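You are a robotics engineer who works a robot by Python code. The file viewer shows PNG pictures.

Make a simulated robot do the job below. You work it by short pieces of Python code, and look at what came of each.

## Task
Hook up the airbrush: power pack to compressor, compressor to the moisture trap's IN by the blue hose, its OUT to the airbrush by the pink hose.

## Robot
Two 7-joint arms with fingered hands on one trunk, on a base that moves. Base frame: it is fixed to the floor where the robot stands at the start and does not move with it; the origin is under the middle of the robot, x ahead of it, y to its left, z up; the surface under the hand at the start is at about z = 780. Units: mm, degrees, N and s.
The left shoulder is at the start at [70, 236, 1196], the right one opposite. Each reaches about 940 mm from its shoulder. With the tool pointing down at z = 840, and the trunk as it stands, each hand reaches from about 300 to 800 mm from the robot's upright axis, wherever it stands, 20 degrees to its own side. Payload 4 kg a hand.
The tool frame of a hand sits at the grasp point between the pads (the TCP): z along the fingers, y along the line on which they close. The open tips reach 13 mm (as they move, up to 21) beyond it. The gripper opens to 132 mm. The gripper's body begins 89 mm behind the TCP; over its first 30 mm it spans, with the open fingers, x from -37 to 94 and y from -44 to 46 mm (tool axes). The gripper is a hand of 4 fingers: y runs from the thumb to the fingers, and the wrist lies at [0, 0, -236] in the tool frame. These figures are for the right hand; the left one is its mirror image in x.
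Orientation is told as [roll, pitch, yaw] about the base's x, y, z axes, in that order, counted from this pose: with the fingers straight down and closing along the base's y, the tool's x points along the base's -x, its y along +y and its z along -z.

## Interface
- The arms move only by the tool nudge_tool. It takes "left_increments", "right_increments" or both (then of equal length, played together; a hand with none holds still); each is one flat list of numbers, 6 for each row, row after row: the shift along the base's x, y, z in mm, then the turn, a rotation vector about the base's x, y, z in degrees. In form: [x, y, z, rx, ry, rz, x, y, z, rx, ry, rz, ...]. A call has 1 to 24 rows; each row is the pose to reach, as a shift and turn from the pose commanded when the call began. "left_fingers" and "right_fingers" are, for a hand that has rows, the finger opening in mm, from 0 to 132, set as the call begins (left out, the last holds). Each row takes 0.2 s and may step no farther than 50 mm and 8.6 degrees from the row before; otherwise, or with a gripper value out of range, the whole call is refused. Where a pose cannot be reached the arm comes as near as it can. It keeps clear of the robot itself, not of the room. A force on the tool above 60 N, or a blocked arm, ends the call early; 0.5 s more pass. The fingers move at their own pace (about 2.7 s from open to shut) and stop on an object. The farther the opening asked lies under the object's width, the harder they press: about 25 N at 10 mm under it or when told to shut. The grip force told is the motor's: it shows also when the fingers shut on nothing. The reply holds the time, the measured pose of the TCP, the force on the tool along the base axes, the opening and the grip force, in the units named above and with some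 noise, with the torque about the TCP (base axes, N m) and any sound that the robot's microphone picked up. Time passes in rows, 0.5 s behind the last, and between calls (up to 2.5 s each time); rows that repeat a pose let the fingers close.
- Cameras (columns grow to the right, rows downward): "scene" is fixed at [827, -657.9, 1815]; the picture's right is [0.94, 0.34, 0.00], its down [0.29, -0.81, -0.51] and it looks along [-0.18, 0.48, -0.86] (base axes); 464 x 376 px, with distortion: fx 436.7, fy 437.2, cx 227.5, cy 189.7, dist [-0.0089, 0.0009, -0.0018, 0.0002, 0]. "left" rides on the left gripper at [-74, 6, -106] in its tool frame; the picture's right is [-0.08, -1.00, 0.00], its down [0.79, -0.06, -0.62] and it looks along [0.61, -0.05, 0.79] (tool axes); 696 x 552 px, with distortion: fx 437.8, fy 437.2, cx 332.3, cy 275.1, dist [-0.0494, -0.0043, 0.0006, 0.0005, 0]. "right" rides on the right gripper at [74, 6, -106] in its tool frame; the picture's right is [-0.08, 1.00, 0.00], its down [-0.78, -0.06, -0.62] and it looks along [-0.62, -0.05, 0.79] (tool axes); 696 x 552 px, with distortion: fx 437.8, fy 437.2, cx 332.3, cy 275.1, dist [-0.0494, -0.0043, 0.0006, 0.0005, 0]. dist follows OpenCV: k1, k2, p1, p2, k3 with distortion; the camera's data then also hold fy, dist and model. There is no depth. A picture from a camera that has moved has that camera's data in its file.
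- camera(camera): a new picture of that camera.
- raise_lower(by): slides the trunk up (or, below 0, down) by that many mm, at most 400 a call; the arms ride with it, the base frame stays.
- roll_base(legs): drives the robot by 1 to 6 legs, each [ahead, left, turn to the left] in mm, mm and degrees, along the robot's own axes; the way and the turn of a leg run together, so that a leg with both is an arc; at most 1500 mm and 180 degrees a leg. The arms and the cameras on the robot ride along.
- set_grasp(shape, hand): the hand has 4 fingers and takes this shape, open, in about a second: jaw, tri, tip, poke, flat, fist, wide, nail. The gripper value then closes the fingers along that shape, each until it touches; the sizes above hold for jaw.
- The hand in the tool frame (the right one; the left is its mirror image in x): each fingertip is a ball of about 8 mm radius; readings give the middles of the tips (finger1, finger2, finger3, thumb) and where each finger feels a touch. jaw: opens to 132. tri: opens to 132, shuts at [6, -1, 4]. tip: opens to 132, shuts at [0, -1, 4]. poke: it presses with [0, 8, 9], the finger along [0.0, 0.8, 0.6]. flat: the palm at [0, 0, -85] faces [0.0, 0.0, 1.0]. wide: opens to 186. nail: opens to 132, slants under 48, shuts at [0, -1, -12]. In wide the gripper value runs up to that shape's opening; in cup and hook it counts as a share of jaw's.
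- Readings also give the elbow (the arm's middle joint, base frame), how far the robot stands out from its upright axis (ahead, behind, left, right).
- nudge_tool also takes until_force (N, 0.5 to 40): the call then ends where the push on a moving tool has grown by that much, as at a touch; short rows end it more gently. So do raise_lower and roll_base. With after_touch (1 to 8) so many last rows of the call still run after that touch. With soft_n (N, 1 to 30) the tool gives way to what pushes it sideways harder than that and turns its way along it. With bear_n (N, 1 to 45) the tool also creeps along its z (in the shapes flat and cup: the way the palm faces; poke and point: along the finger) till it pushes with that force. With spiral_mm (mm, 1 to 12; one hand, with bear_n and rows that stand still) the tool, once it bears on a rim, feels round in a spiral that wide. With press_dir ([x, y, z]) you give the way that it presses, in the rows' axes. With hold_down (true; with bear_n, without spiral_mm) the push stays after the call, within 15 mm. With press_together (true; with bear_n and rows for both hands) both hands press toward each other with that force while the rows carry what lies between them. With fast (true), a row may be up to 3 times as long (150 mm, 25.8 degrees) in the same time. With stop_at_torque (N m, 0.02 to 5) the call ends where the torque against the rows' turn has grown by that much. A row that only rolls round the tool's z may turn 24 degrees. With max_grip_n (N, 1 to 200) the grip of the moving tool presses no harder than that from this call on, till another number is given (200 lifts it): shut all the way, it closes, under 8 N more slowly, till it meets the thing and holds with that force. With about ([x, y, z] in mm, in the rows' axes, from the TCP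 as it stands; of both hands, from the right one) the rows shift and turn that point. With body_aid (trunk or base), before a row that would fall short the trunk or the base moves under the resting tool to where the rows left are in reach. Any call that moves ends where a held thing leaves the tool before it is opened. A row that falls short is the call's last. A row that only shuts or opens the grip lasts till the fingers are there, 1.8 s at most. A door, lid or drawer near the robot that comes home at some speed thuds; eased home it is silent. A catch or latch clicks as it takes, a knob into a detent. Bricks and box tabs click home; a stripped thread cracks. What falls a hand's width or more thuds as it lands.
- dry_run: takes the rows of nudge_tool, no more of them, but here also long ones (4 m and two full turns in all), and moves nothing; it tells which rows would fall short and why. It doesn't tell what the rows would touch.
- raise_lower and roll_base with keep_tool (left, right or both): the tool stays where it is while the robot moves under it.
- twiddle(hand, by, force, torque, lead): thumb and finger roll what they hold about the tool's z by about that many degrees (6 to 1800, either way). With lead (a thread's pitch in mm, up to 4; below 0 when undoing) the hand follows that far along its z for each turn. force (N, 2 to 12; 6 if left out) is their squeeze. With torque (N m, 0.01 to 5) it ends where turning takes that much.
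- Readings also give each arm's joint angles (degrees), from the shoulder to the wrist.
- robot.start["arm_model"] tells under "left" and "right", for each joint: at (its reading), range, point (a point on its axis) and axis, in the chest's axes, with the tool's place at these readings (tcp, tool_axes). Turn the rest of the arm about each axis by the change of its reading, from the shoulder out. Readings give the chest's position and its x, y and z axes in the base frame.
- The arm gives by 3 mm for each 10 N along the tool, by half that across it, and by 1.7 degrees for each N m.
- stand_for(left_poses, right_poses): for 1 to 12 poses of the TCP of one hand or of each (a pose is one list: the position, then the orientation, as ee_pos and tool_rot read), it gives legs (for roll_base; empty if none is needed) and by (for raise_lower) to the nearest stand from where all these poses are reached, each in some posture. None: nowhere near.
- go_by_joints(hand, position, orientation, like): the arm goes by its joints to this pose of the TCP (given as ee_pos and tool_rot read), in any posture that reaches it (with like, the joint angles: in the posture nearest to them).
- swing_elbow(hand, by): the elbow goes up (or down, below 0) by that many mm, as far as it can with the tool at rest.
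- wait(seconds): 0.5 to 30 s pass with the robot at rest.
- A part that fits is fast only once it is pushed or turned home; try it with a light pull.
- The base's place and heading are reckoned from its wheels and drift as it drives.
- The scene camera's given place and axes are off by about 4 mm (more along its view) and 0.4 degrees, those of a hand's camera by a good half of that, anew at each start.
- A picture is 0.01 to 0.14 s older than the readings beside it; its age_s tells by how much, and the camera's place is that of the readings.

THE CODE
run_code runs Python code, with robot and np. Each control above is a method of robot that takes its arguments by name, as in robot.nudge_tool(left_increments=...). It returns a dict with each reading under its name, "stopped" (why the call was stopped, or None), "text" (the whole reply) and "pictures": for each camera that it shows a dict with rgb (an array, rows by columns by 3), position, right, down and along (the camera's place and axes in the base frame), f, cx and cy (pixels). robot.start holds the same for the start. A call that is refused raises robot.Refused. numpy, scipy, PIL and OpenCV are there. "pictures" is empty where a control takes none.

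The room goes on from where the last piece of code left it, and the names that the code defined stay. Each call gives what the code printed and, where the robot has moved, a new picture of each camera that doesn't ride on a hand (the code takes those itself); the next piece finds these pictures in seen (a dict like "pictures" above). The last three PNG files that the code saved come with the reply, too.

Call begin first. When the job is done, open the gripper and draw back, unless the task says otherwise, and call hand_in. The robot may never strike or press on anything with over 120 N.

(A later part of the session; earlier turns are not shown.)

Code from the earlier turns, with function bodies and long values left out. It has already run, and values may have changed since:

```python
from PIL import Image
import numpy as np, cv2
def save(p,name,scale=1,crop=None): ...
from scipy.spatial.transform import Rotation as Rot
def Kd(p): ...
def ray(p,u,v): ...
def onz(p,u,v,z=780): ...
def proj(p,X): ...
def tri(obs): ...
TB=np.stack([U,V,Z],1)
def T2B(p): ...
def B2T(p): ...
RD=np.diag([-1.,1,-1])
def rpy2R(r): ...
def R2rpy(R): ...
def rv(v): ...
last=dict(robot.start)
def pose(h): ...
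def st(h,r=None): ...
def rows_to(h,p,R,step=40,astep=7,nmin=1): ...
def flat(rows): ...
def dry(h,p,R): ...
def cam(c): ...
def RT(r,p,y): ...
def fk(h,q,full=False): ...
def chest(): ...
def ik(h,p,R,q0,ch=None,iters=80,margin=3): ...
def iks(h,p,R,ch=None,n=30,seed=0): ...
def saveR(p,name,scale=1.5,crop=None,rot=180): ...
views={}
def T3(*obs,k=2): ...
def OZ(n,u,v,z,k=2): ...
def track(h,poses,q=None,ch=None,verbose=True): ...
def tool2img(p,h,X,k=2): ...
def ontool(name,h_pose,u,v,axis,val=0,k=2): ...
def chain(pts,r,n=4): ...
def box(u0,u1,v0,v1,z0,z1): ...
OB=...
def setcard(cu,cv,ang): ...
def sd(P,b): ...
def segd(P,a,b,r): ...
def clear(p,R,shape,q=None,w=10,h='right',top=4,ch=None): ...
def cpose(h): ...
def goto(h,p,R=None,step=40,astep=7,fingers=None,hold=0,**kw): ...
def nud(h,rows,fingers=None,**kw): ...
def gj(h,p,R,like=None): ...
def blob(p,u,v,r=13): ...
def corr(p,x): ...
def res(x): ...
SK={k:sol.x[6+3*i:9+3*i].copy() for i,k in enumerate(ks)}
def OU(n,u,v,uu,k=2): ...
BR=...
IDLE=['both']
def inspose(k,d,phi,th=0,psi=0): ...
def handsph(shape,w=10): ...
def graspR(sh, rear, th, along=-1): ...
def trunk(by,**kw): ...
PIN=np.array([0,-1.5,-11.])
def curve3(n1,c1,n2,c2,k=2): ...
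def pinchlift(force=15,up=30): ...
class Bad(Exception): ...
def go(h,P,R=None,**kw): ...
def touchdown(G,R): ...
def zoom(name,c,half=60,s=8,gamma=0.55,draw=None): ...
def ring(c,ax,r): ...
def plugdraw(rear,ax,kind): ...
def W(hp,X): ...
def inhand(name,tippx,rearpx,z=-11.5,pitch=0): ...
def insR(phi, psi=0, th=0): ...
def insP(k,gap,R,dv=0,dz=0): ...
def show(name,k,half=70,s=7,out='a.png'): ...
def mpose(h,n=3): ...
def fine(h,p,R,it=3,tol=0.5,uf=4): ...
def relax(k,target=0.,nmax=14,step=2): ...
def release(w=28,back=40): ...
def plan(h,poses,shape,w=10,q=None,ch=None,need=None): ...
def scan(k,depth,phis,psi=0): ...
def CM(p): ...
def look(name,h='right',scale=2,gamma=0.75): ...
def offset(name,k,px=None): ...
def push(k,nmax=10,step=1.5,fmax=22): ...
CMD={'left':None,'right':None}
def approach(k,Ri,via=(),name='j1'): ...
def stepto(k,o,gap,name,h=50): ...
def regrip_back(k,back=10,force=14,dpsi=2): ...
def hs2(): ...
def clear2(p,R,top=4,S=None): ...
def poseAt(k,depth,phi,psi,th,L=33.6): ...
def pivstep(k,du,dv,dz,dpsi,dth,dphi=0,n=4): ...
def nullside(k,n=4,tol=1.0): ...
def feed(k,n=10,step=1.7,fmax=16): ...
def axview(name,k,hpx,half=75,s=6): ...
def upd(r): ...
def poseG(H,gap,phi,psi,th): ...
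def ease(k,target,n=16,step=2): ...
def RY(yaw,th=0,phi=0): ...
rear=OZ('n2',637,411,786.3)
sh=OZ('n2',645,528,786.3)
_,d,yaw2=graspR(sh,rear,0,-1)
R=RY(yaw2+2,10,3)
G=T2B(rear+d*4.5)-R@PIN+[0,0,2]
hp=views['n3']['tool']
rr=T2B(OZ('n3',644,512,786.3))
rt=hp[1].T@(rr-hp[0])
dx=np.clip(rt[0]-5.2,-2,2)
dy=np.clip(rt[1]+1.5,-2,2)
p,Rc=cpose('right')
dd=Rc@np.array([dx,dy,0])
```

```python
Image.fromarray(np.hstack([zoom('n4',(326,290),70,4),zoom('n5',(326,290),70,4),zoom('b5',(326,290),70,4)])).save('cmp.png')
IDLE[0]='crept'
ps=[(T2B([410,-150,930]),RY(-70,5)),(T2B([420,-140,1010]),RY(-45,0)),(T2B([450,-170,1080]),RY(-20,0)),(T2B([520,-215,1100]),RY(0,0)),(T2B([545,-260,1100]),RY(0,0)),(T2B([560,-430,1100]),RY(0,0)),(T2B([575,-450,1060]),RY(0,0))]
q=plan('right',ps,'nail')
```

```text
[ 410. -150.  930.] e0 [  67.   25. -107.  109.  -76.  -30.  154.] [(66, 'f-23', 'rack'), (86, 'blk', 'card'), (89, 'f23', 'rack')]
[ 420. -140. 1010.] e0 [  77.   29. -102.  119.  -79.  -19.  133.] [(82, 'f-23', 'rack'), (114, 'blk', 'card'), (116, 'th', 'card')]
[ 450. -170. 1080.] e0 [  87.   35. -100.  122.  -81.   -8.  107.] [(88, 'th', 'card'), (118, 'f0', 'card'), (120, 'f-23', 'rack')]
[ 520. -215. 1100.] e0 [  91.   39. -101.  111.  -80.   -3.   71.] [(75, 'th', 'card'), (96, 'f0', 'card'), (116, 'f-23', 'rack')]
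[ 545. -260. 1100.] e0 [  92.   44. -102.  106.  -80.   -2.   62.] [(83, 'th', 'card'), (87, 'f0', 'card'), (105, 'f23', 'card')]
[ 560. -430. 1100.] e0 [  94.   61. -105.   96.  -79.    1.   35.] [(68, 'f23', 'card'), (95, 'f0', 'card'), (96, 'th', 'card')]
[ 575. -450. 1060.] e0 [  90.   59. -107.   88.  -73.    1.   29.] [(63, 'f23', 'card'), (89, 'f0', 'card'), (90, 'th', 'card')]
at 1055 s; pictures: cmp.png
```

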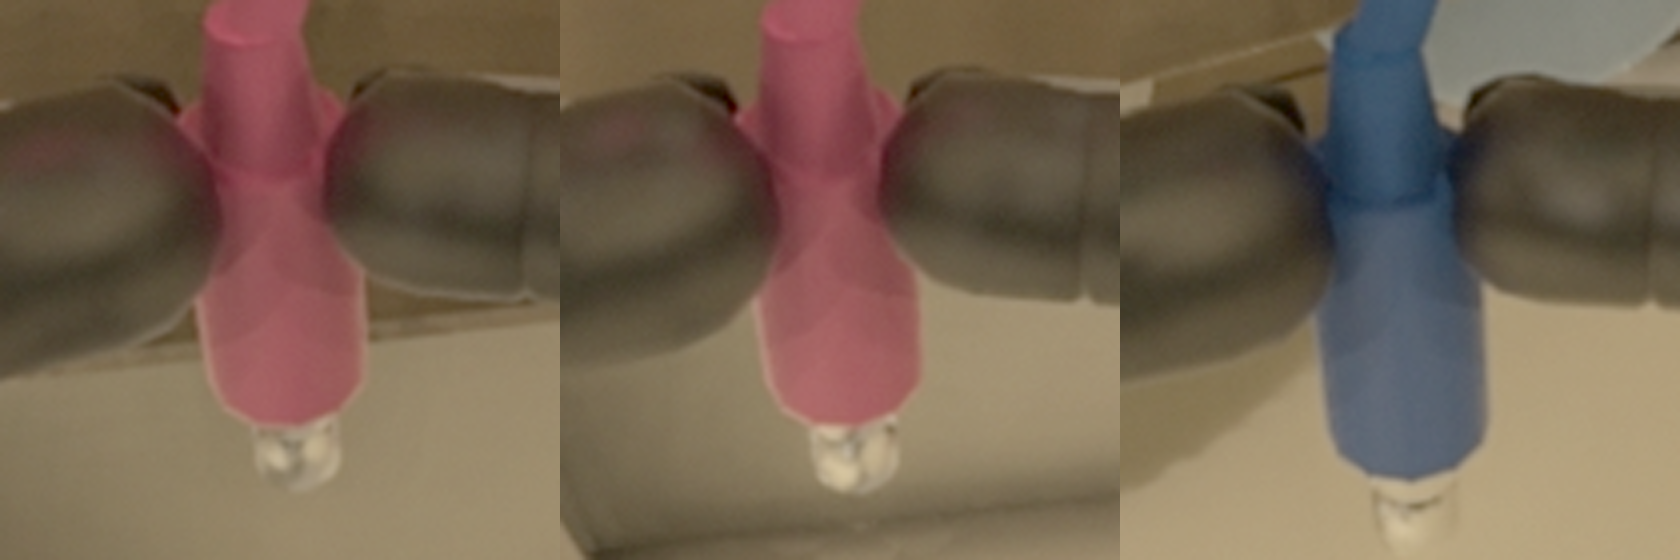

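```python
for p_,R_ in [(T2B([410,-160,930]),RY(-75,5)),(T2B([425,-165,1010]),RY(-60,0)),(T2B([450,-185,1085]),RY(-40,0))]:
    go('right',B2T(p_),R_,step=12,astep=4)
st('right');look('o1',scale=1);look('o1s','scene',scale=2)
```

```text
right T [ 449.3 -185.7 1086.5] rpy [ -0.1   0.1 -22.9] F_T [ 0.5 -1.4 -0.4] w 5.3 g 24.3 elb [ 422.6 -449.  1496. ] q [  98.6   35.1 -113.1  125.4  -71.    -4.5  128.1] stop None
at 1063 s; pictures: scene, o1.png, o1s.png
```

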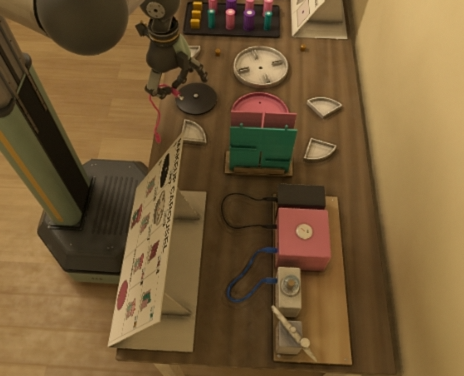

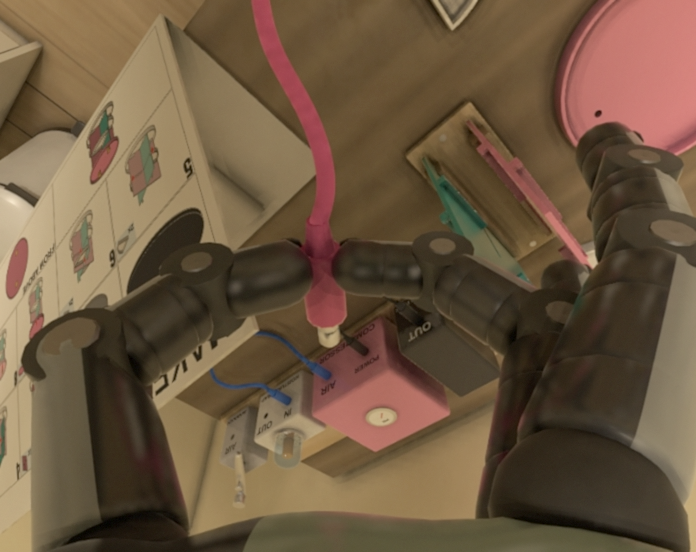

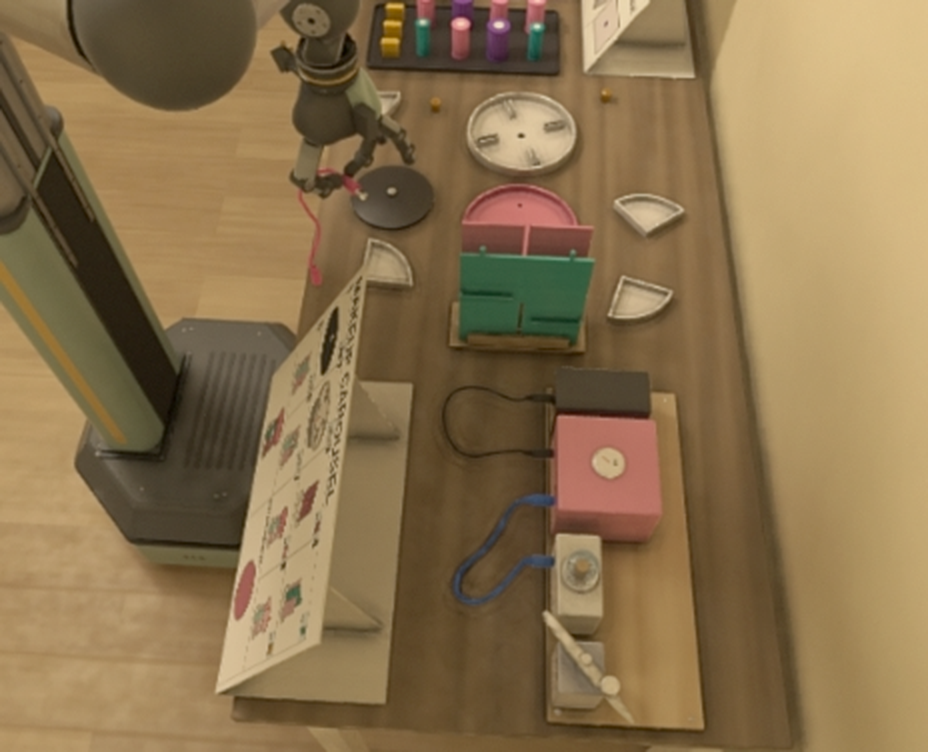

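```python
for z in (820,850,880):print(z,OZ('o1s',316,276,z))
ps=[(T2B([530,-250,1100]),RY(-45)),(T2B([595,-290,1100]),RY(-45)),(T2B([610,-440,1100]),RY(-40))]
plan('right',ps,'nail',need=30)
go('right',B2T(ps[0][0]),ps[0][1],step=10,astep=3);go('right',B2T(ps[1][0]),ps[1][1],step=10,astep=3,hold=2)
st('right');look('o2s','scene',scale=2)
```

```text
820 [ 358.1 -121.2  820. ]
850 [ 365.2 -144.   850. ]
880 [ 372.3 -166.7  880. ]
[ 530. -250. 1100.] e0 [ 101.   41. -114.  111.  -71.    2.  113.] [(66, 'th', 'card'), (85, 'f0', 'card'), (113, 'f-23', 'rack')]
[ 595. -290. 1100.] e0 [ 101.   40. -116.   96.  -70.    7.  100.] [(105, 'th', 'card'), (114, 'f23', 'rack'), (121, 'f-23', 'rack')]
[ 610. -440. 1100.] e0 [ 104.   51. -123.   85.  -69.   11.   73.] [(121, 'th', 'card'), (145, 'f0', 'card'), (162, 'f23', 'card')]
right T [ 596.4 -290.  1100.4] rpy [ -0.1   0.3 -27.5] F_T [ 0.4 -0.2 -0.5] w 5.0 g 24.9 elb [ 400.7 -476.  1505.4] q [ 101.3   40.3 -115.9   96.5  -70.6    6.6   99.9] stop None
at 1068 s; pictures: scene, o2s.png
```

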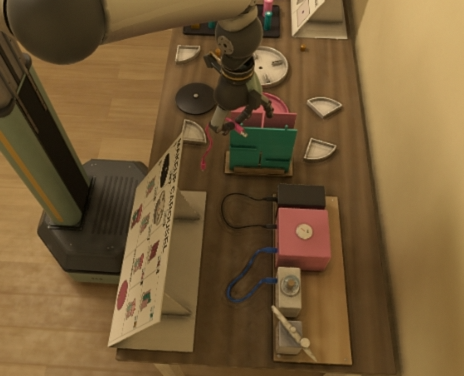

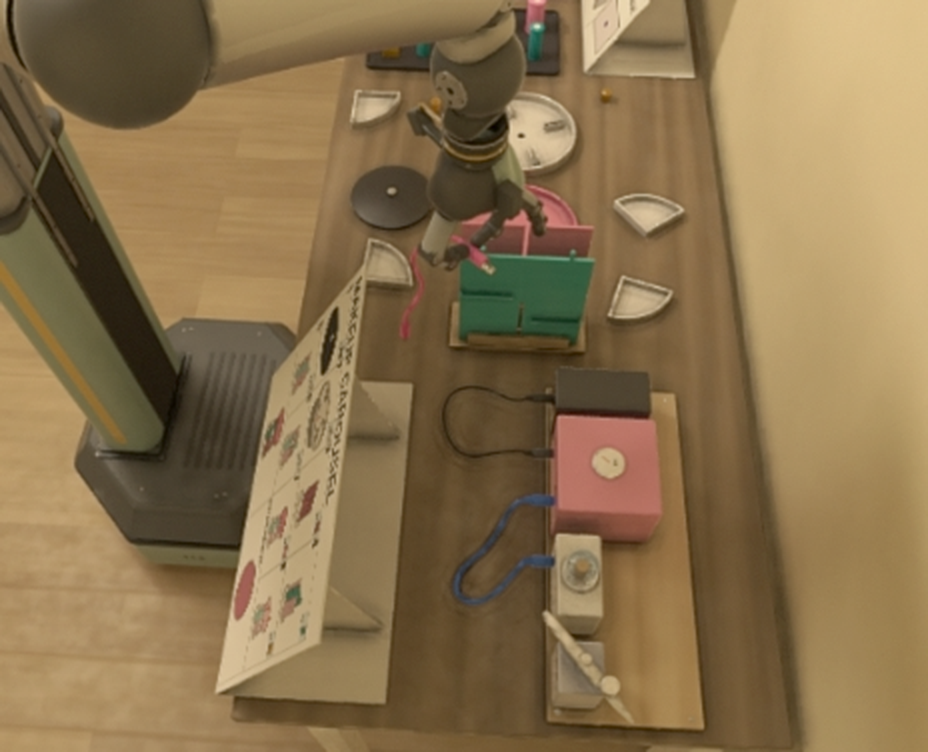

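```python
for z in (840,865,890):print(z,OZ('o2s',405,330,z))
ps=[(T2B([620,-380,1105]),RY(-45)),(T2B([638,-462,1100]),RY(-42)),(T2B([638,-465,1035]),RY(-42))]
plan('right',ps,'nail',need=30)
for p_,R_ in ps:go('right',B2T(p_),R_,step=10,astep=3,hold=1)
st('right');look('o3s','scene',scale=2);look('o3',scale=1)
```

```text
840 [ 494.  -221.1  840. ]
865 [ 496.5 -237.9  865. ]
890 [ 499.1 -254.6  890. ]
[ 620. -380. 1105.] e0 [ 103.   46. -120.   87.  -70.   10.   85.] [(130, 'th', 'card'), (154, 'f23', 'rack'), (156, 'f0', 'card')]
[ 638. -462. 1100.] e0 [ 102.   48. -124.   74.  -69.   15.   69.] [(145, 'th', 'card'), (171, 'f0', 'card'), (183, 'cam', 'card')]
[ 638. -465. 1035.] e0 [  95.   46. -125.   70.  -62.   14.   68.] [(117, 'th', 'card'), (130, 'cam', 'card'), (145, 'f-23', 'comp')]
right T [ 638.  -466.6 1036.2] rpy [  0.2   0.  -24.8] F_T [ 0.4 -0.2 -0.8] w 4.8 g 24.8 elb [ 380.5 -513.9 1471.3] q [  95.1   46.9 -123.1   71.6  -62.6   12.3   68.5] stop None
at 1078 s; pictures: scene, o3s.png, o3.png
```

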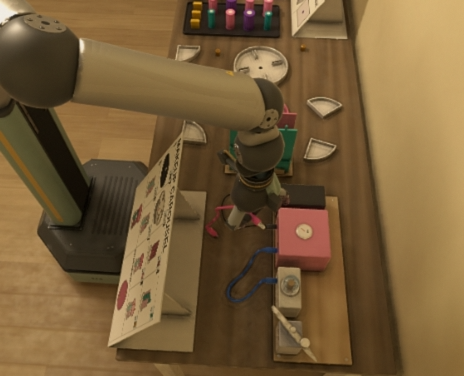

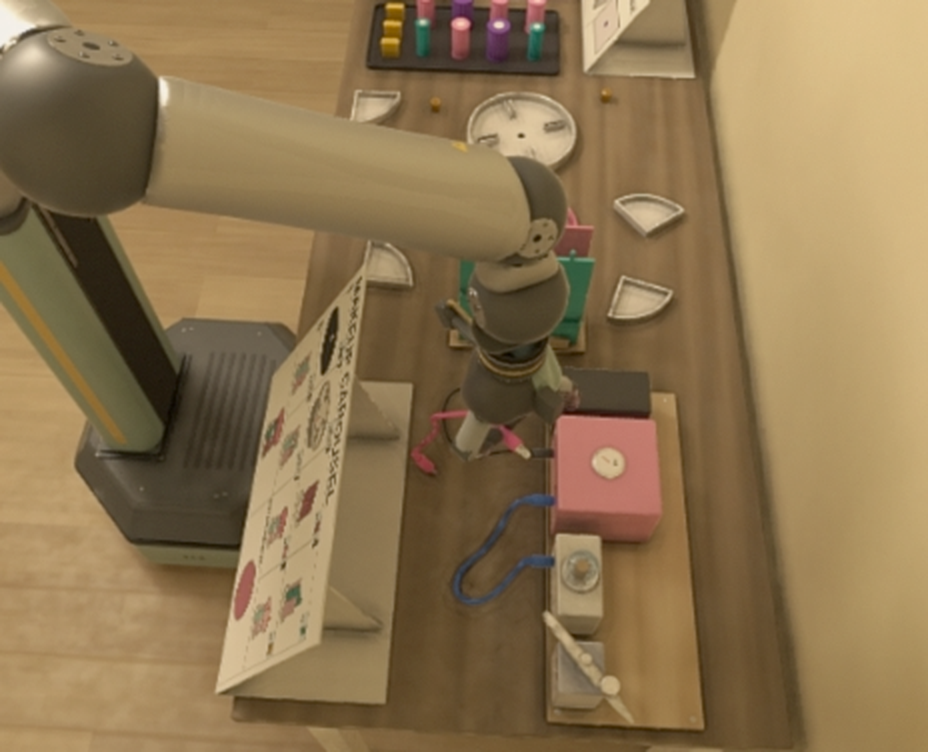

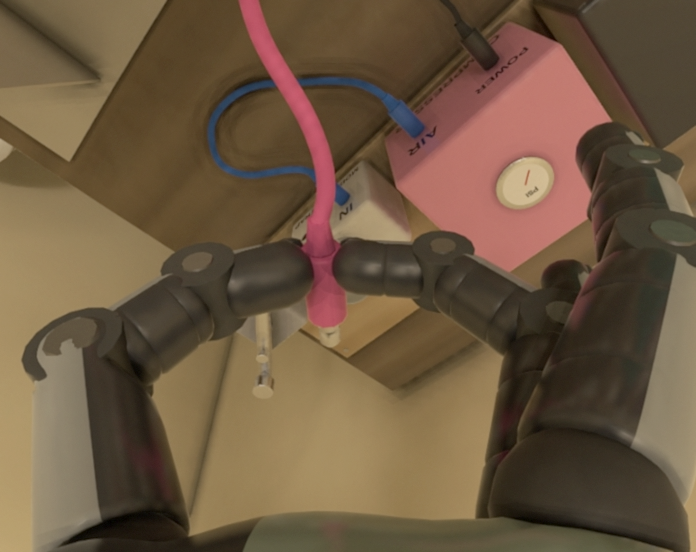

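```python
print(OZ('o3s',416,455,790),OZ('o3s',433,473,786))
ps=[(T2B([655,-465,1060]),RY(-42)),(T2B([655,-520,1045]),RY(-45)),(T2B([645,-575,990]),RY(-48)),(T2B([625,-625,930]),RY(-50)),(T2B([600,-660,860]),RY(-55))]
plan('right',ps,'nail')
rows=[]
p0,R0=cpose('right')
for p_,R_ in ps:rows+=list(p_-p0)+list(Rot.from_matrix(R_@R0.T).as_rotvec(degrees=True))
print(robot.dry_run(right_increments=[float(x) for x in rows])['text'])
```

```text
[ 518.1 -381.8  790. ] [ 541.5 -404.5  786. ]
[ 655. -465. 1060.] e0 [  96.   43. -123.   66.  -65.   16.   67.] [(142, 'th', 'card'), (160, 'cam', 'card'), (170, 'f-23', 'comp')]
[ 655. -520. 1045.] e0 [  94.   44. -126.   57.  -63.   20.   62.] [(135, 'th', 'card'), (146, 'f-23', 'brush'), (152, 'cam', 'card')]
[ 645. -575.  990.] e0 [  85.   42. -128.   43.  -57.   26.   58.] [(75, 'f-23', 'brush'), (93, 'f23', 'brush'), (102, 'f0', 'brush')]
[ 625. -625.  930.] e0 [  72.   35. -134.   21.  -47.   40.   58.] [(30, 'f-23', 'brush'), (44, 'f23', 'brush'), (53, 'f0', 'brush')]
[ 600. -660.  860.] e49 [  64.   37. -144.   21.  -25.   44.   80.] [(19, 'f-23', 'abase'), (21, 'f-23', 'brush'), (30, 'f-23', 'trap')]
right hand would fall short: row 5 (row 5: joint 3 at its end (1 is at the shoulder); short by 22.0 mm and 1.0 degrees; the last pose is in reach with the trunk moved by -150.0 mm; with body_aid the robot looks for a place from which the rows are in reach)
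right fingertips at the last pose, as now bent (base frame): [[800.0, -375.0, 859.0], [776.0, -444.0, 873.0], [836.0, -403.0, 858.0], [762.0, -462.0, 875.0]]
at 1078 s; pictures: scene
```

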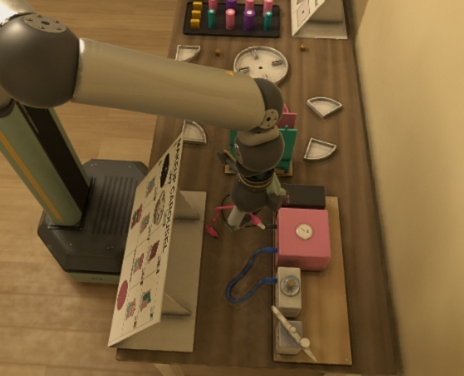

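```python
for p_,R_ in [(T2B([668,-470,1062]),RY(-42)),(T2B([668,-520,1048]),RY(-46)),(T2B([650,-575,990]),RY(-50))]:go('right',B2T(p_),R_,step=10,astep=3,hold=1)
st('right');look('o4s','scene',scale=2)
print(last['robot x, y, heading'],B2T(last['chest position']))
```

```text
right T [ 651.8 -575.9  991. ] rpy [  0.1   0.2 -32.4] F_T [-0.2 -0.2 -0.3] w 4.8 g 25.0 elb [ 391.3 -489.6 1418. ] q [  84.7   42.1 -125.2   42.4  -58.6   24.7   58. ] stop None
[60.8, -19.6, 17.3] [  55.3  -39.2 1463. ]
at 1084 s; pictures: scene, o4s.png
```

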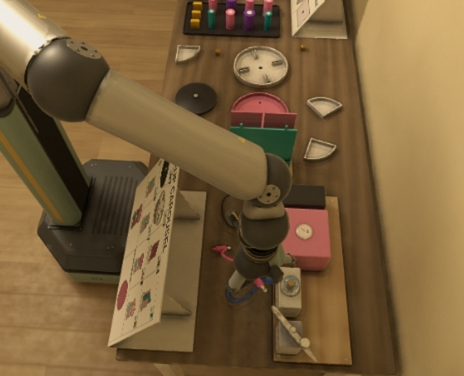

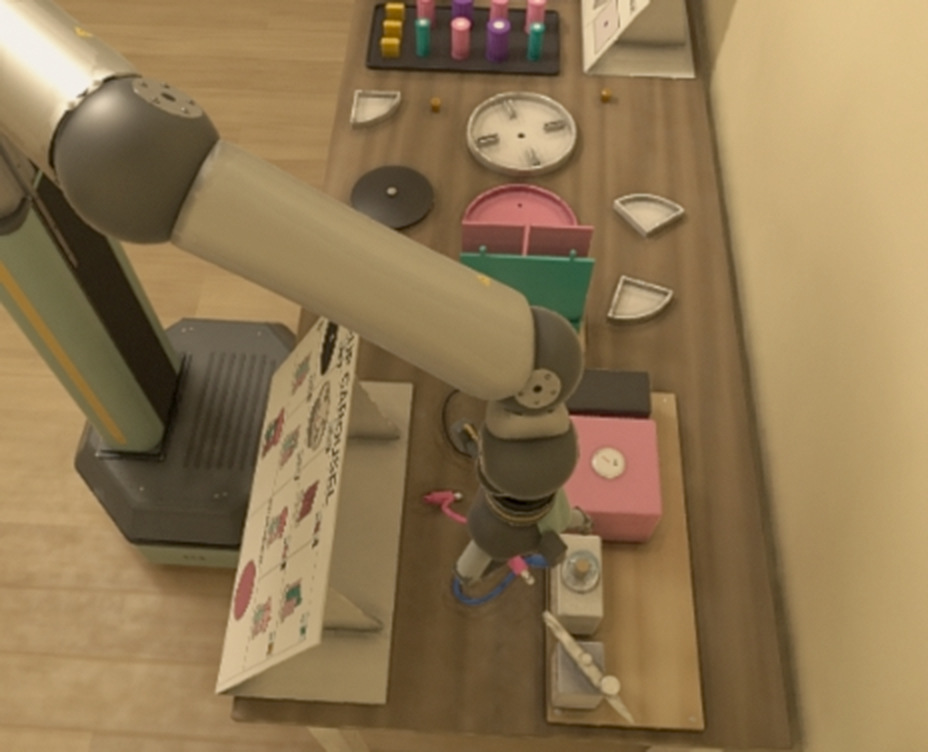

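```python
r=upd(robot.roll_base(legs=[[170,0,0],[25,-262,0]],keep_tool='right'));CMD['right']=None;CMD['left']=None
print(r['stopped'],last['robot x, y, heading'],B2T(last['chest position']));st('right')
look('o5',scale=1.5)
```

```text
None [330.3, -211.7, 17.4] [ 253.3 -300.  1461.5]
right T [ 653.9 -571.3  991.5] rpy [  0.1   0.1 -32.3] F_T [-1.  -1.4 -0.2] w 5.1 g 24.8 elb [ 547.8 -799.6 1436.5] q [  87.3   53.6 -118.7  117.   -62.4  -15.   109.7] stop None
at 1094 s; pictures: scene, o5.png
```

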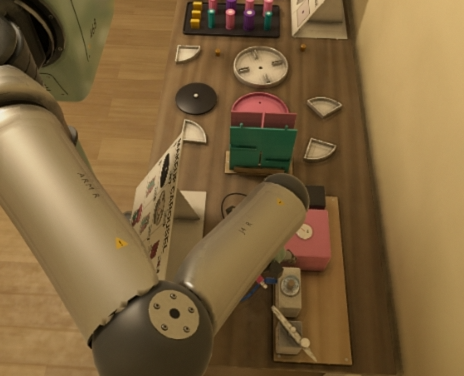

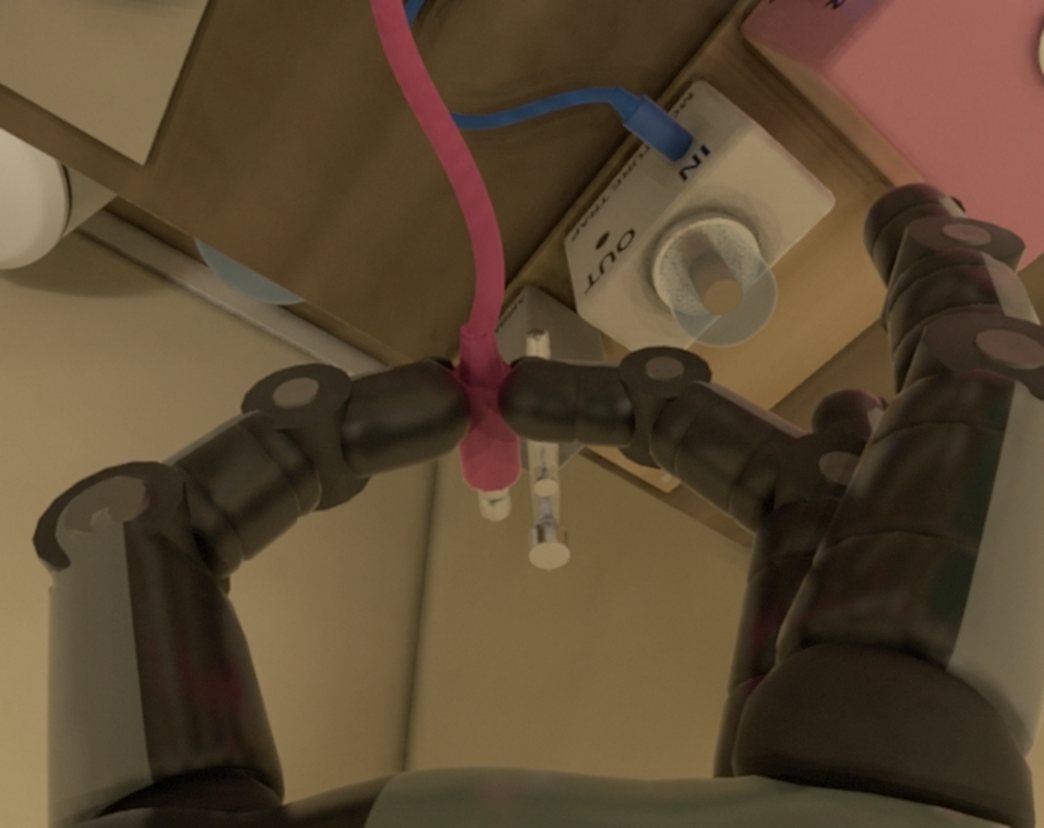

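```python
print('OUT',OZ('o5',602,241,835,k=1.5),'card corner',OZ('o5',145,164,783,k=1.5),'tail',OZ('o5',538,332,890,k=1.5))
ps=[(T2B([630,-620,930]),RY(-45)),(T2B([615,-640,880]),RY(-30,3,8)),(T2B([615,-610,850]),RY(-10,5,20)),(T2B([620,-585,835]),TB@rv([30,0,0])@rv([0,-8,0])@RD)]
plan('right',ps,'nail',need=12)
for p_,R_ in ps:go('right',B2T(p_),R_,step=10,astep=4)
st('right');look('p1',scale=2)
```

```text
OUT [ 712.1 -574.9  835. ] card corner [ 527.7 -686.3  783. ] tail [ 695.4 -602.3  890. ]
[ 630. -620.  930.] e0 [  81.   58. -123.  111.  -52.  -18.   93.] [(27, 'f-23', 'brush'), (46, 'f23', 'brush'), (52, 'f0', 'brush')]
[ 615. -640.  880.] e0 [  74.   65. -128.  108.  -31.  -20.   63.] [(19, 'f-23', 'brush'), (33, 'f-23', 'trap'), (47, 'f0', 'brush')]
[ 615. -610.  850.] e0 [  69.   63. -131.  101.  -14.   -6.   36.] [(33, 'f-23', 'brush'), (51, 'f-23', 'trap'), (61, 'f23', 'brush')]
[ 620. -585.  835.] e0 [  64.   60. -131.   93.   -5.    7.   29.] [(36, 'f-23', 'brush'), (50, 'blk', 'brush'), (50, 'f0', 'brush')]
right T [ 620.1 -586.6  837.5] rpy [30.2 -6.8 13.5] F_T [-0.1 -0.4  0.4] w 4.1 g 24.9 elb [ 467.7 -833.5 1354. ] q [  59.1   62.9 -123.3   94.6   -9.2    6.3   25.9] stop None
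at 1103 s; pictures: scene, p1.png
```

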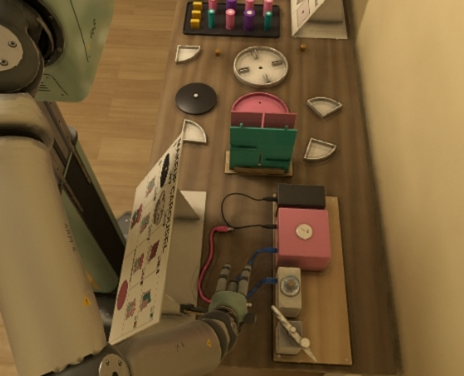

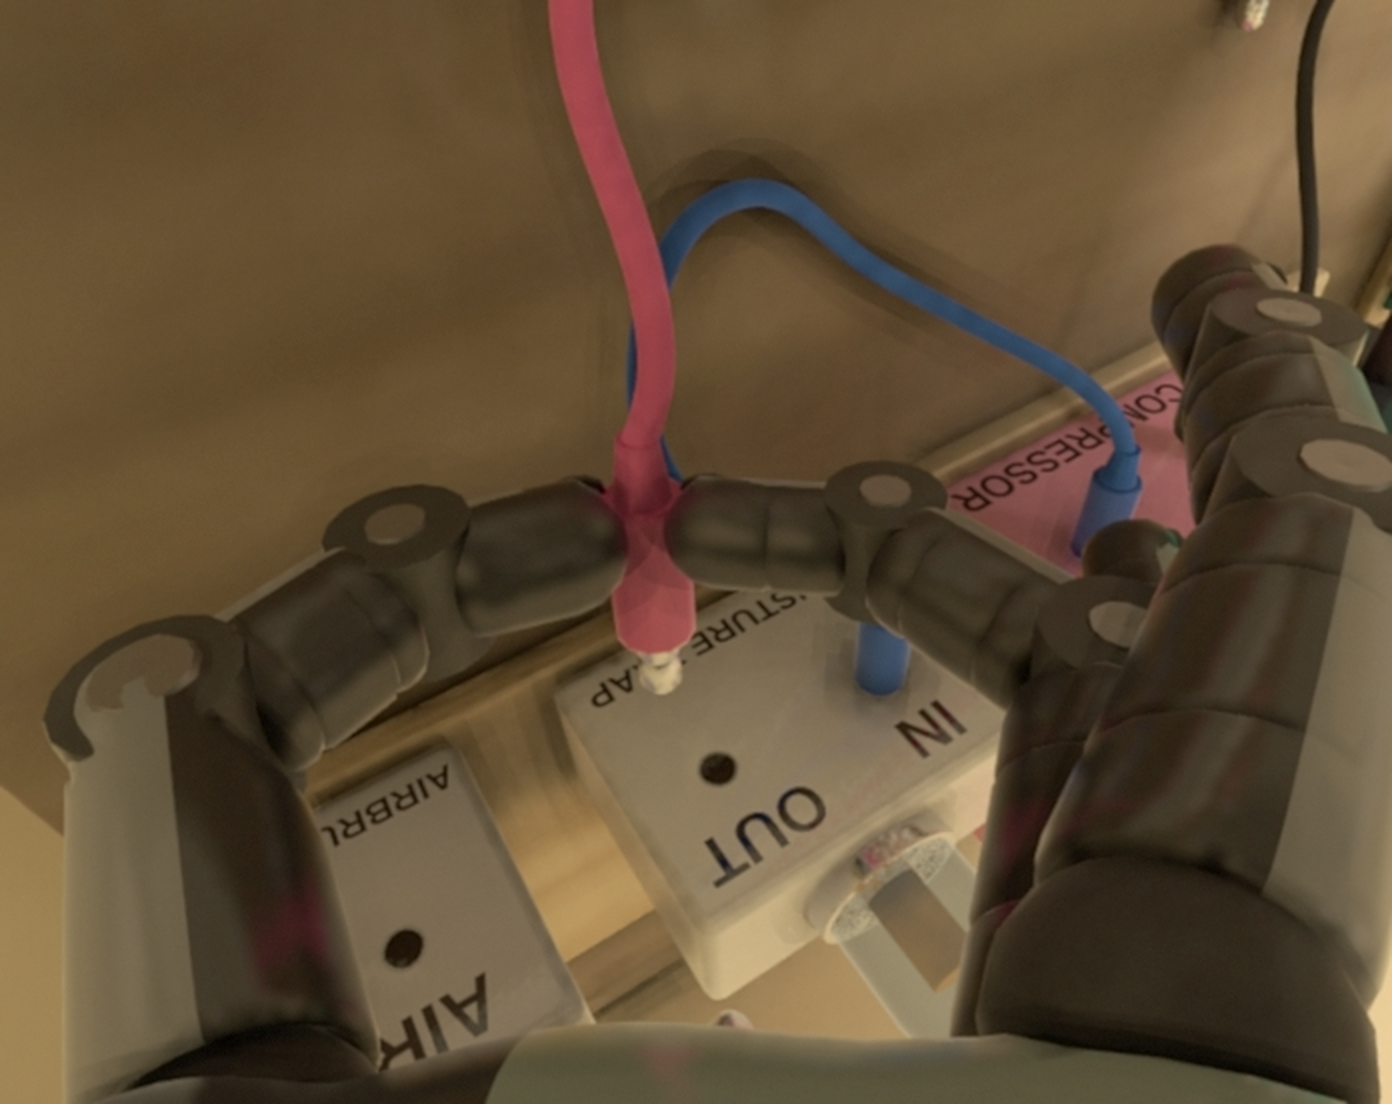

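```python
X,e=tri([(views['o5'],602/1.5,241/1.5),(views['p1'],717.5/2-.25,768.5/2-.25)]);print(B2T(X),e)
print(OZ('p1',717.5,768.5,834.6),OZ('p1',404,948,834.6))
for uu in (708,710,712,714):print(uu,OU('p1',717.5,768.5,uu),OU('p1',404,948,uu))
Image.fromarray(zoom('p1',(326,290),65,8)).save('a.png')
for z,pi in((-9.5,8),(-9,6),(-8.5,6),(-8.5,4),(-8,4)):
    print(z,pi,end=' ');inhand('p1',(330.5,343),(321.5,248.5),z=z,pitch=pi)
print(last['right_fingertips'],last['right_touch'])
```

```text
[ 713.3 -576.   833.4] [0.7, 0.7]
[ 711.7 -577.2  834.6] [ 712.5 -655.2  834.6]
708 [ 708.  -578.3  836.5] [ 708.  -654.6  836.9]
710 [ 710.  -577.7  835.5] [ 710.  -654.9  835.9]
712 [ 712.  -577.1  834.5] [ 712.  -655.1  834.9]
714 [ 714.  -576.5  833.4] [ 714.  -655.4  833.9]
-9.5 8 rear [ 8.4 -1.1 -9.5] tip [-34.4  -1.9  -4.6] len 43.140930807834174 yaw 1.1186773581140141
-9 6 rear [ 8.1 -1.1 -9. ] tip [-33.7  -1.8  -5.3] len 41.92908457588388 yaw 1.0082166748818155
-8.5 6 rear [ 7.7 -1.1 -8.5] tip [-34.2  -1.9  -4.8] len 42.117271514492025 yaw 1.0065444576787237
-8.5 4 rear [ 7.7 -1.1 -8.5] tip [-32.9  -1.8  -6.1] len 40.741947950662684 yaw 0.8913688962974015
-8 4 rear [ 7.4 -1.2 -8. ] tip [-33.4  -1.8  -5.6] len 40.93051630217338 yaw 0.8901918861702057
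[[22.6, 78.9, 3.0], [0.5, 9.0, -11.9], [-22.7, 78.3, 4.4], [0.2, -12.7, -13.2]] [None, [-0.4, 4.3, -6.9], None, [0.6, -7.9, -6.9]]
at 1103 s; pictures: a.png
```

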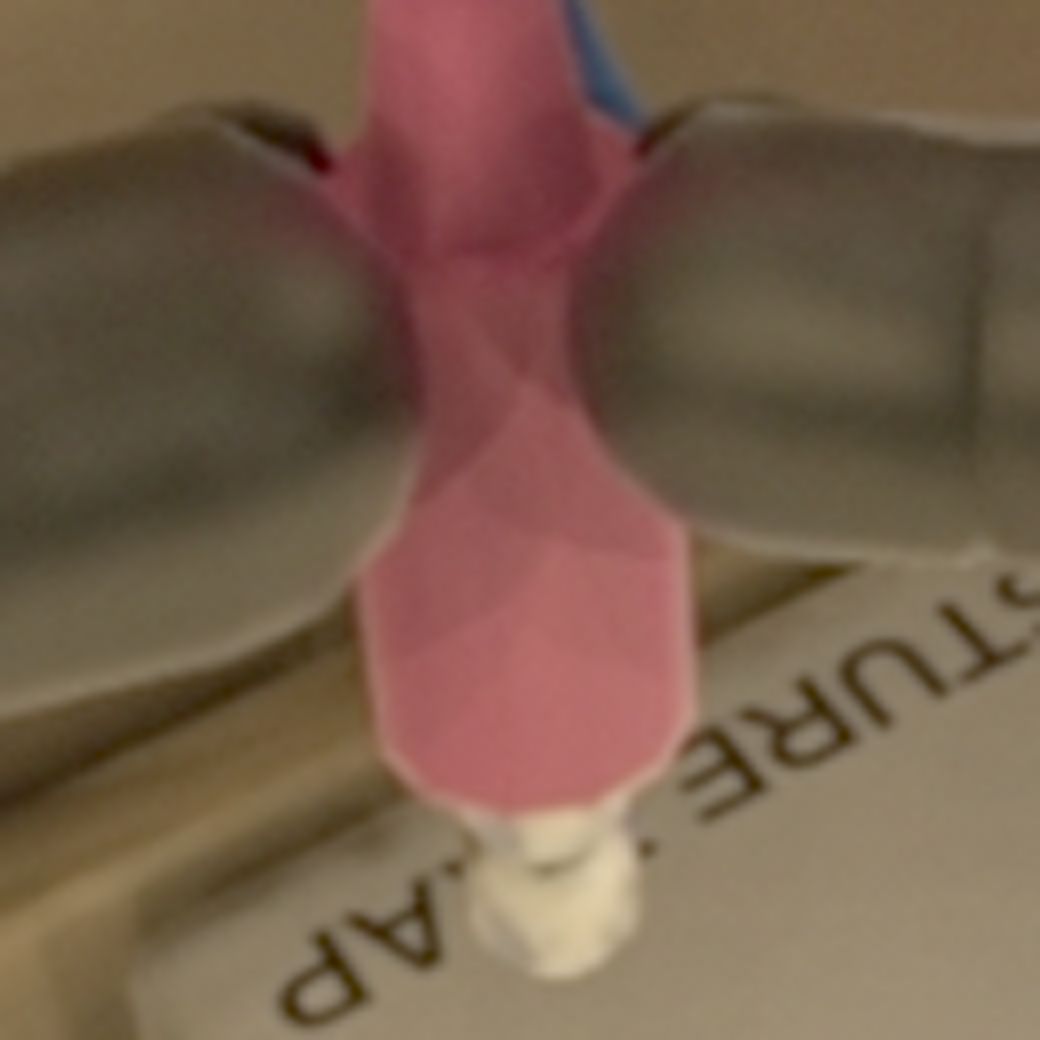

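```python
def shiftworld(d):
    d=np.array(d,float)
    for k in OB:OB[k]=(OB[k][0]+d,OB[k][1],OB[k][2])
    for i,(a,b,r) in enumerate(BR):BR[i]=(np.array(a)+d,np.array(b)+d,r)
    for k in SK:SK[k]=SK[k]+d
shiftworld([5.4,3.1,0]);print(SK)
TIP,AX=inhand('p1',(330.4,342.9),(321.5,246.5),z=-8.3,pitch=1)
S=hs2()
for th in (0,4,8):
  for psi in (0,3):
    best=[]
    for phi in range(10,50,2):
        R=insR(phi,psi,th);best.append((clear2(insP('OUT',-5,R),R,S=S,top=4),phi))
    b=max(best,key=lambda x:x[0][0][0]);print('th',th,'psi',psi,'phi',b[1],b[0])
for phi in (15,20,25,30,35,40):
    R=insR(phi,2,4);print(phi,clear2(insP('OUT',-5,R),R,S=S,top=5))
```

```text
{'pOUT': array([ 711.9, -311. ,  834.7]), 'POW': array([ 712. , -388.8,  834.2]), 'AIR': array([ 712.1, -453. ,  834. ]), 'IN': array([ 712. , -529.1,  834. ]), 'OUT': array([ 712. , -577.2,  834. ]), 'bAIR': array([ 712.6, -655.4,  833.3])}
rear [ 8.3 -1.1 -8.3] tip [-31.1  -1.7  -7.7] len 39.432068495874624 yaw 0.8230253615829863
th 0 psi 0 phi 28 [(-1.3, 'f-23', 'br2'), (-0.7, 'body', 'br0'), (-0.7, 'f-23', 'trap'), (6.7, 'f-23', 'comp')]
th 0 psi 3 phi 26 [(-0.5, 'body', 'br0'), (0.4, 'f-23', 'trap'), (0.9, 'f-23', 'br2'), (8.0, 'f-23', 'comp')]
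th 4 psi 0 phi 30 [(-0.5, 'body', 'br0'), (0.6, 'f-23', 'trap'), (1.7, 'f-23', 'br2'), (7.4, 'f-23', 'comp')]
th 4 psi 3 phi 26 [(0.0, 'f-23', 'trap'), (0.4, 'body', 'br0'), (3.6, 'f-23', 'br2'), (7.3, 'f-23', 'comp')]
th 8 psi 0 phi 32 [(1.1, 'body', 'br0'), (2.0, 'f-23', 'trap'), (3.1, 'f-23', 'br2'), (8.1, 'f-23', 'comp')]
th 8 psi 3 phi 30 [(1.2, 'body', 'br0'), (1.8, 'f-23', 'trap'), (6.4, 'f-23', 'br2'), (8.5, 'f-23', 'comp')]
15 [(-5.2, 'f-23', 'trap'), (3.1, 'f-23', 'comp'), (3.5, 'f0', 'br6'), (4.3, 'f-23', 'br2'), (4.4, 'body', 'br0')]
20 [(-4.8, 'f-23', 'trap'), (2.4, 'body', 'br0'), (3.2, 'f-23', 'br2'), (4.3, 'f-23', 'comp'), (5.7, 'f0', 'br6')]
25 [(-1.5, 'f-23', 'trap'), (0.9, 'body', 'br0'), (2.8, 'f-23', 'br2'), (6.1, 'f-23', 'comp'), (8.2, 'f0', 'br6')]
30 [(-0.6, 'body', 'br0'), (1.8, 'f-23', 'trap'), (3.3, 'f-23', 'br2'), (8.5, 'f-23', 'comp'), (10.9, 'f0', 'br6')]
35 [(-0.7, 'body', 'br0'), (2.5, 'f-23', 'br2'), (5.5, 'f-23', 'trap'), (8.3, 'f-23', 'br0'), (11.5, 'f-23', 'comp')]
40 [(-1.4, 'body', 'br0'), (2.4, 'f-23', 'br2'), (3.2, 'f-23', 'br0'), (4.5, 'blk', 'br3'), (9.7, 'blk', 'br0')]
at 1103 s; pictures: none, as the robot has not moved
```

```python
Ri=insR(34,2,5)
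for g in (30,14,5,0,-5):print(g,clear2(insP('OUT',g,Ri),Ri,S=S,top=4))
go('right',B2T(insP('OUT',32,Ri)),Ri,step=6,astep=3,until_force=3)
r=goto('right',insP('OUT',14,Ri),Ri,step=3,until_force=3,hold=2);st('right')
look('q1',scale=1.5);o=offset('q1','OUT');show('q1','OUT',60,6)
```

```text
30 [(21.4, 'blk', 'br0'), (23.1, 'f0', 'br6'), (23.4, 'body', 'br0'), (23.6, 'f-23', 'br0')]
14 [(10.3, 'body', 'br0'), (13.3, 'f-23', 'br0'), (14.4, 'f0', 'br6'), (16.7, 'blk', 'br0')]
5 [(4.7, 'body', 'br0'), (9.9, 'f-23', 'br0'), (11.2, 'f-23', 'trap'), (12.6, 'f0', 'br6')]
0 [(2.1, 'body', 'br0'), (7.4, 'f-23', 'trap'), (8.0, 'f-23', 'br2'), (9.1, 'f-23', 'br0')]
-5 [(-0.1, 'body', 'br0'), (3.1, 'f-23', 'br2'), (4.5, 'f-23', 'trap'), (9.2, 'f-23', 'br0')]
right T [ 667.5 -572.4  827.5] rpy [33.9 -6.5 16.3] F_T [ 0.6 -0.9  0.4] w 4.1 g 25.2 elb [ 498.1 -810.  1335.9] q [  58.6   55.7 -120.7   83.2  -10.8   16.3   26.5] stop None
hole px [332.8 358.6] H-SK [0.  0.2 0.8] hole-tip [12.8  1.9 -1.9] axis [-1.3  5.3]
origin 270 282 tip T [-12.8  -1.7   2.8]
at 1107 s; pictures: scene, q1.png, a.png
```

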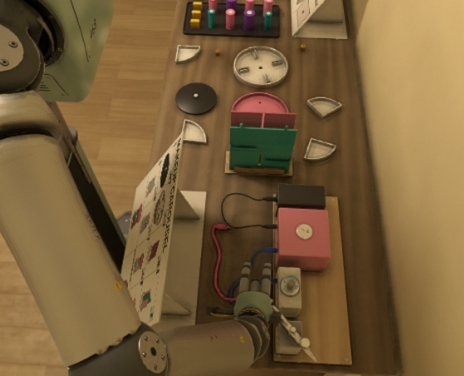

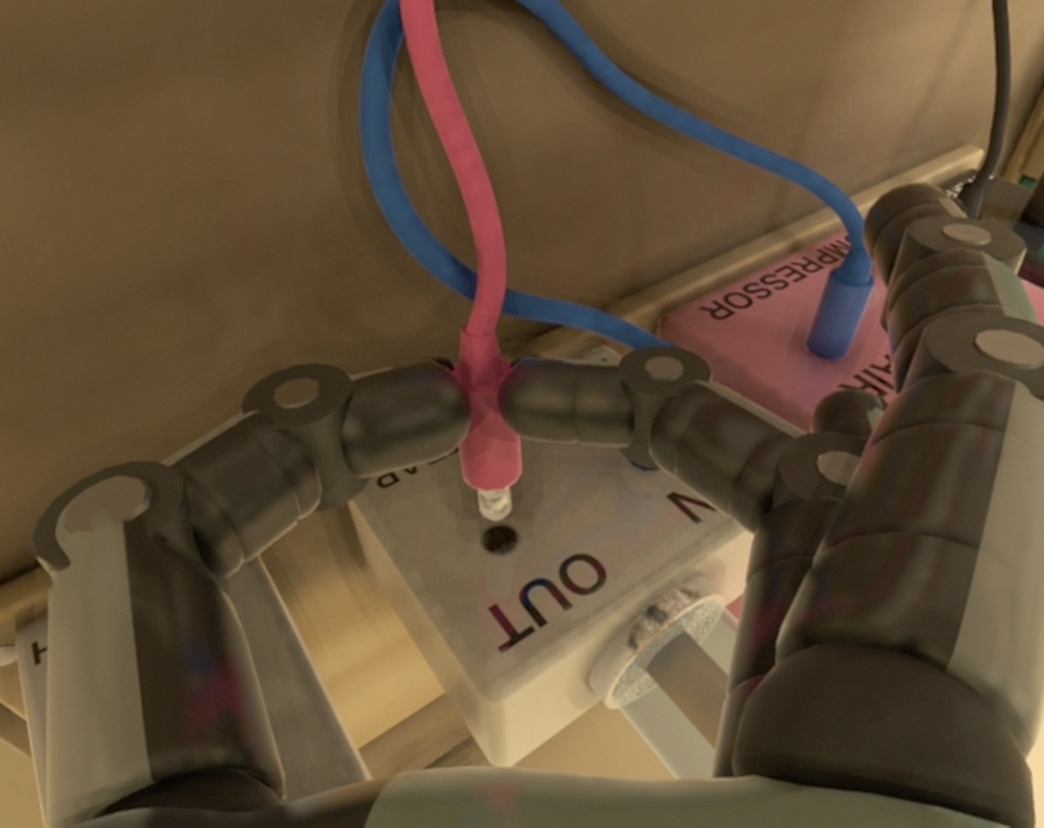

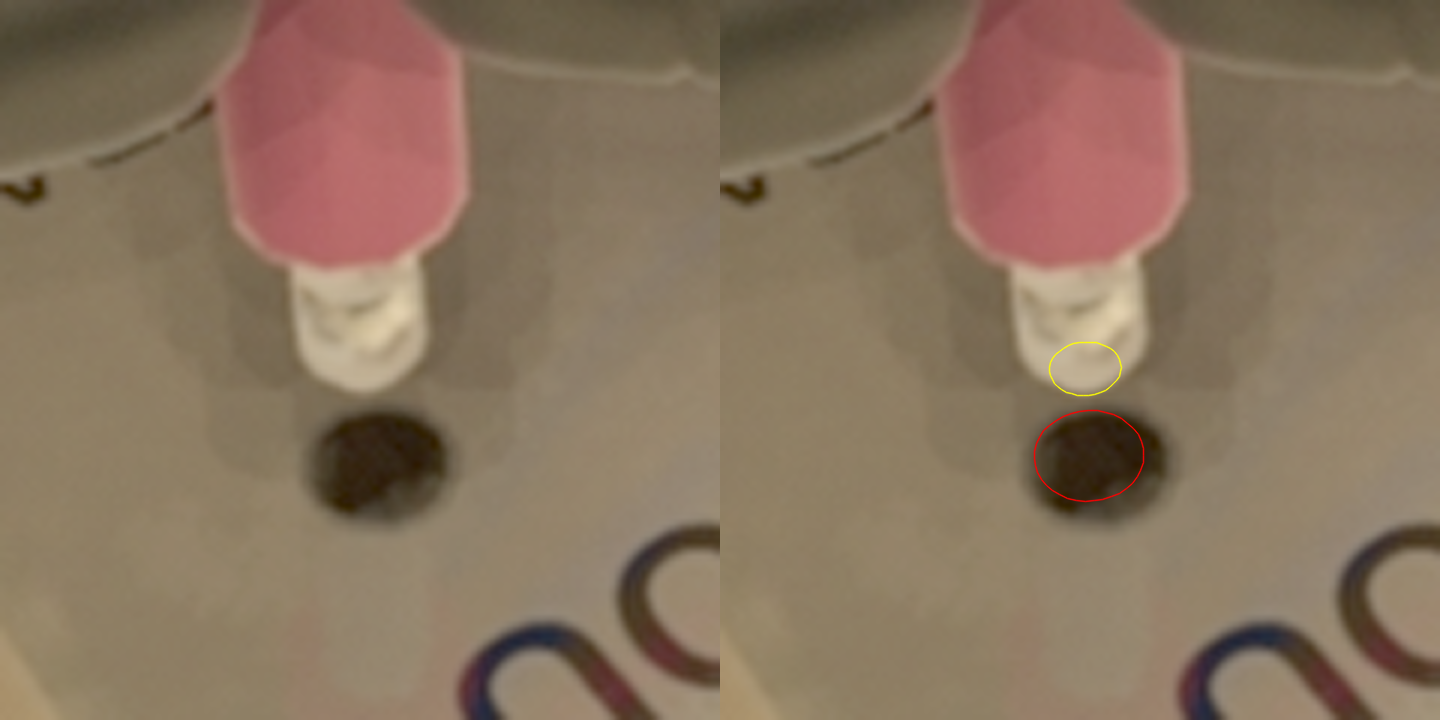

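```python
def enh(name,c,hw=35,hh=60,s=7,n=None):
    p=views[name];u0,v0=int(c[0]-hw),int(c[1]-hh)
    im=p['rgb'][v0:v0+2*hh,u0:u0+2*hw].astype(np.float32)
    im=cv2.GaussianBlur(im,(0,0),1.0);m=np.median(im[hh:].reshape(-1,3),0)
    im=np.clip((im-m)*9+128,0,255).astype(np.uint8)
    im=cv2.resize(im,None,fx=s,fy=s,interpolation=cv2.INTER_CUBIC);print(name,'origin',u0,v0)
    return im
Image.fromarray(np.hstack([enh('j1',(330,385)),enh('j2',(330,375)),enh('q1',(332,370))])).save('a.png')
```

```text
j1 origin 295 325
j2 origin 295 315
q1 origin 297 310
at 1107 s; pictures: a.png
```

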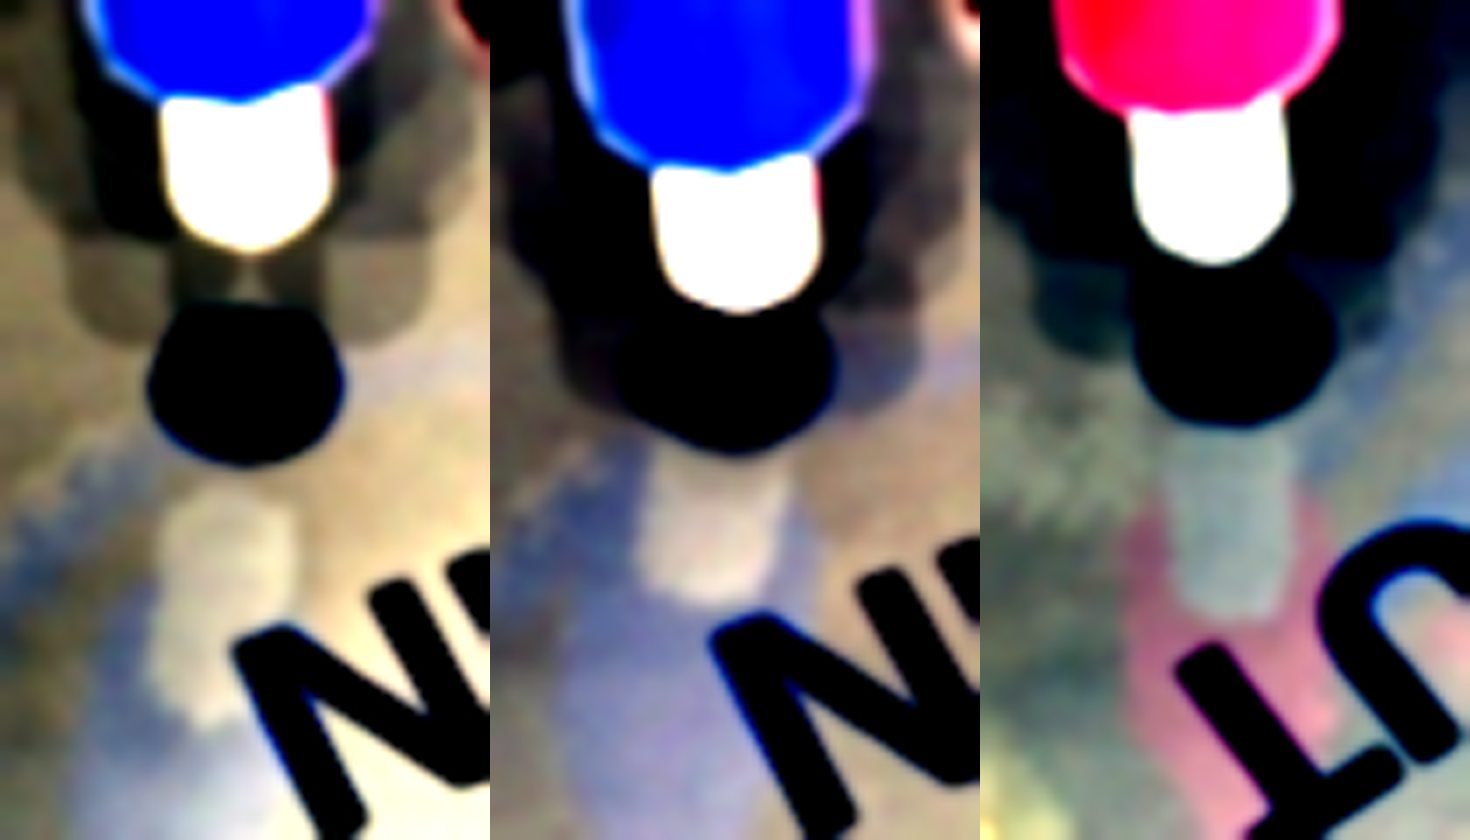

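```python
def mirr(name,tippx,endpx,uf,axis,hole=None,semi=5.5):
    p=views[name];o,r=ray(p,*tippx);hp=p['tool'];best=None
    for t in np.arange(125,165,0.1):
        X=o+r/np.linalg.norm(r)*t;B=B2T(X-hp[1]@axis*14);M=B.copy();M[0]=2*uf-B[0]
        q=proj(p,T2B(M))[0];e=abs(q[1]-(endpx[1]-semi))
        if best is None or e<best[0]:best=(e,X,q)
    X=best[1];tt=hp[1].T@(X-hp[0]);print(name,'tip tool',tt,'gap',uf-B2T(X)[0],'mirror px',best[2],'obs',endpx)
    if hole is not None:print('hole-tip',OU(name,*hole,uf,k=1)-B2T(X))
    return tt
axb=np.array([-1,-0.022,0.026])
mirr('j1',(330,354.5+2),(295+215/7,325+728/7),706.6,axb,(329.7,379.4))
mirr('j2',(330,354.5+2),(295+218/7,315+607/7),706.6,axb,(329.3,368.5))
tt=mirr('q1',(330.4,342.9+2),(297+248/7,310+622/7),712,np.array([-1,-0.015,0.09]),(333.3,359.4))
```

```text
j1 tip tool [-34.9  -2.1 -10.4] gap 13.089208055369909 mirror px [323.6 423.4] obs (325.7142857142857, 429.0)
hole-tip [13.1  0.5 -0.4]
j2 tip tool [-34.2  -2.  -11. ] gap 4.0169485804800615 mirror px [324.6 396.1] obs (326.14285714285717, 401.7142857142857)
hole-tip [ 4.  -0.8  1.6]
q1 tip tool [-34.8  -1.9  -5.2] gap 8.893404916761483 mirror px [331.7 393.3] obs (332.42857142857144, 398.8571428571429)
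hole-tip [8.9 0.8 0.2]
at 1107 s; pictures: none, as the robot has not moved
```

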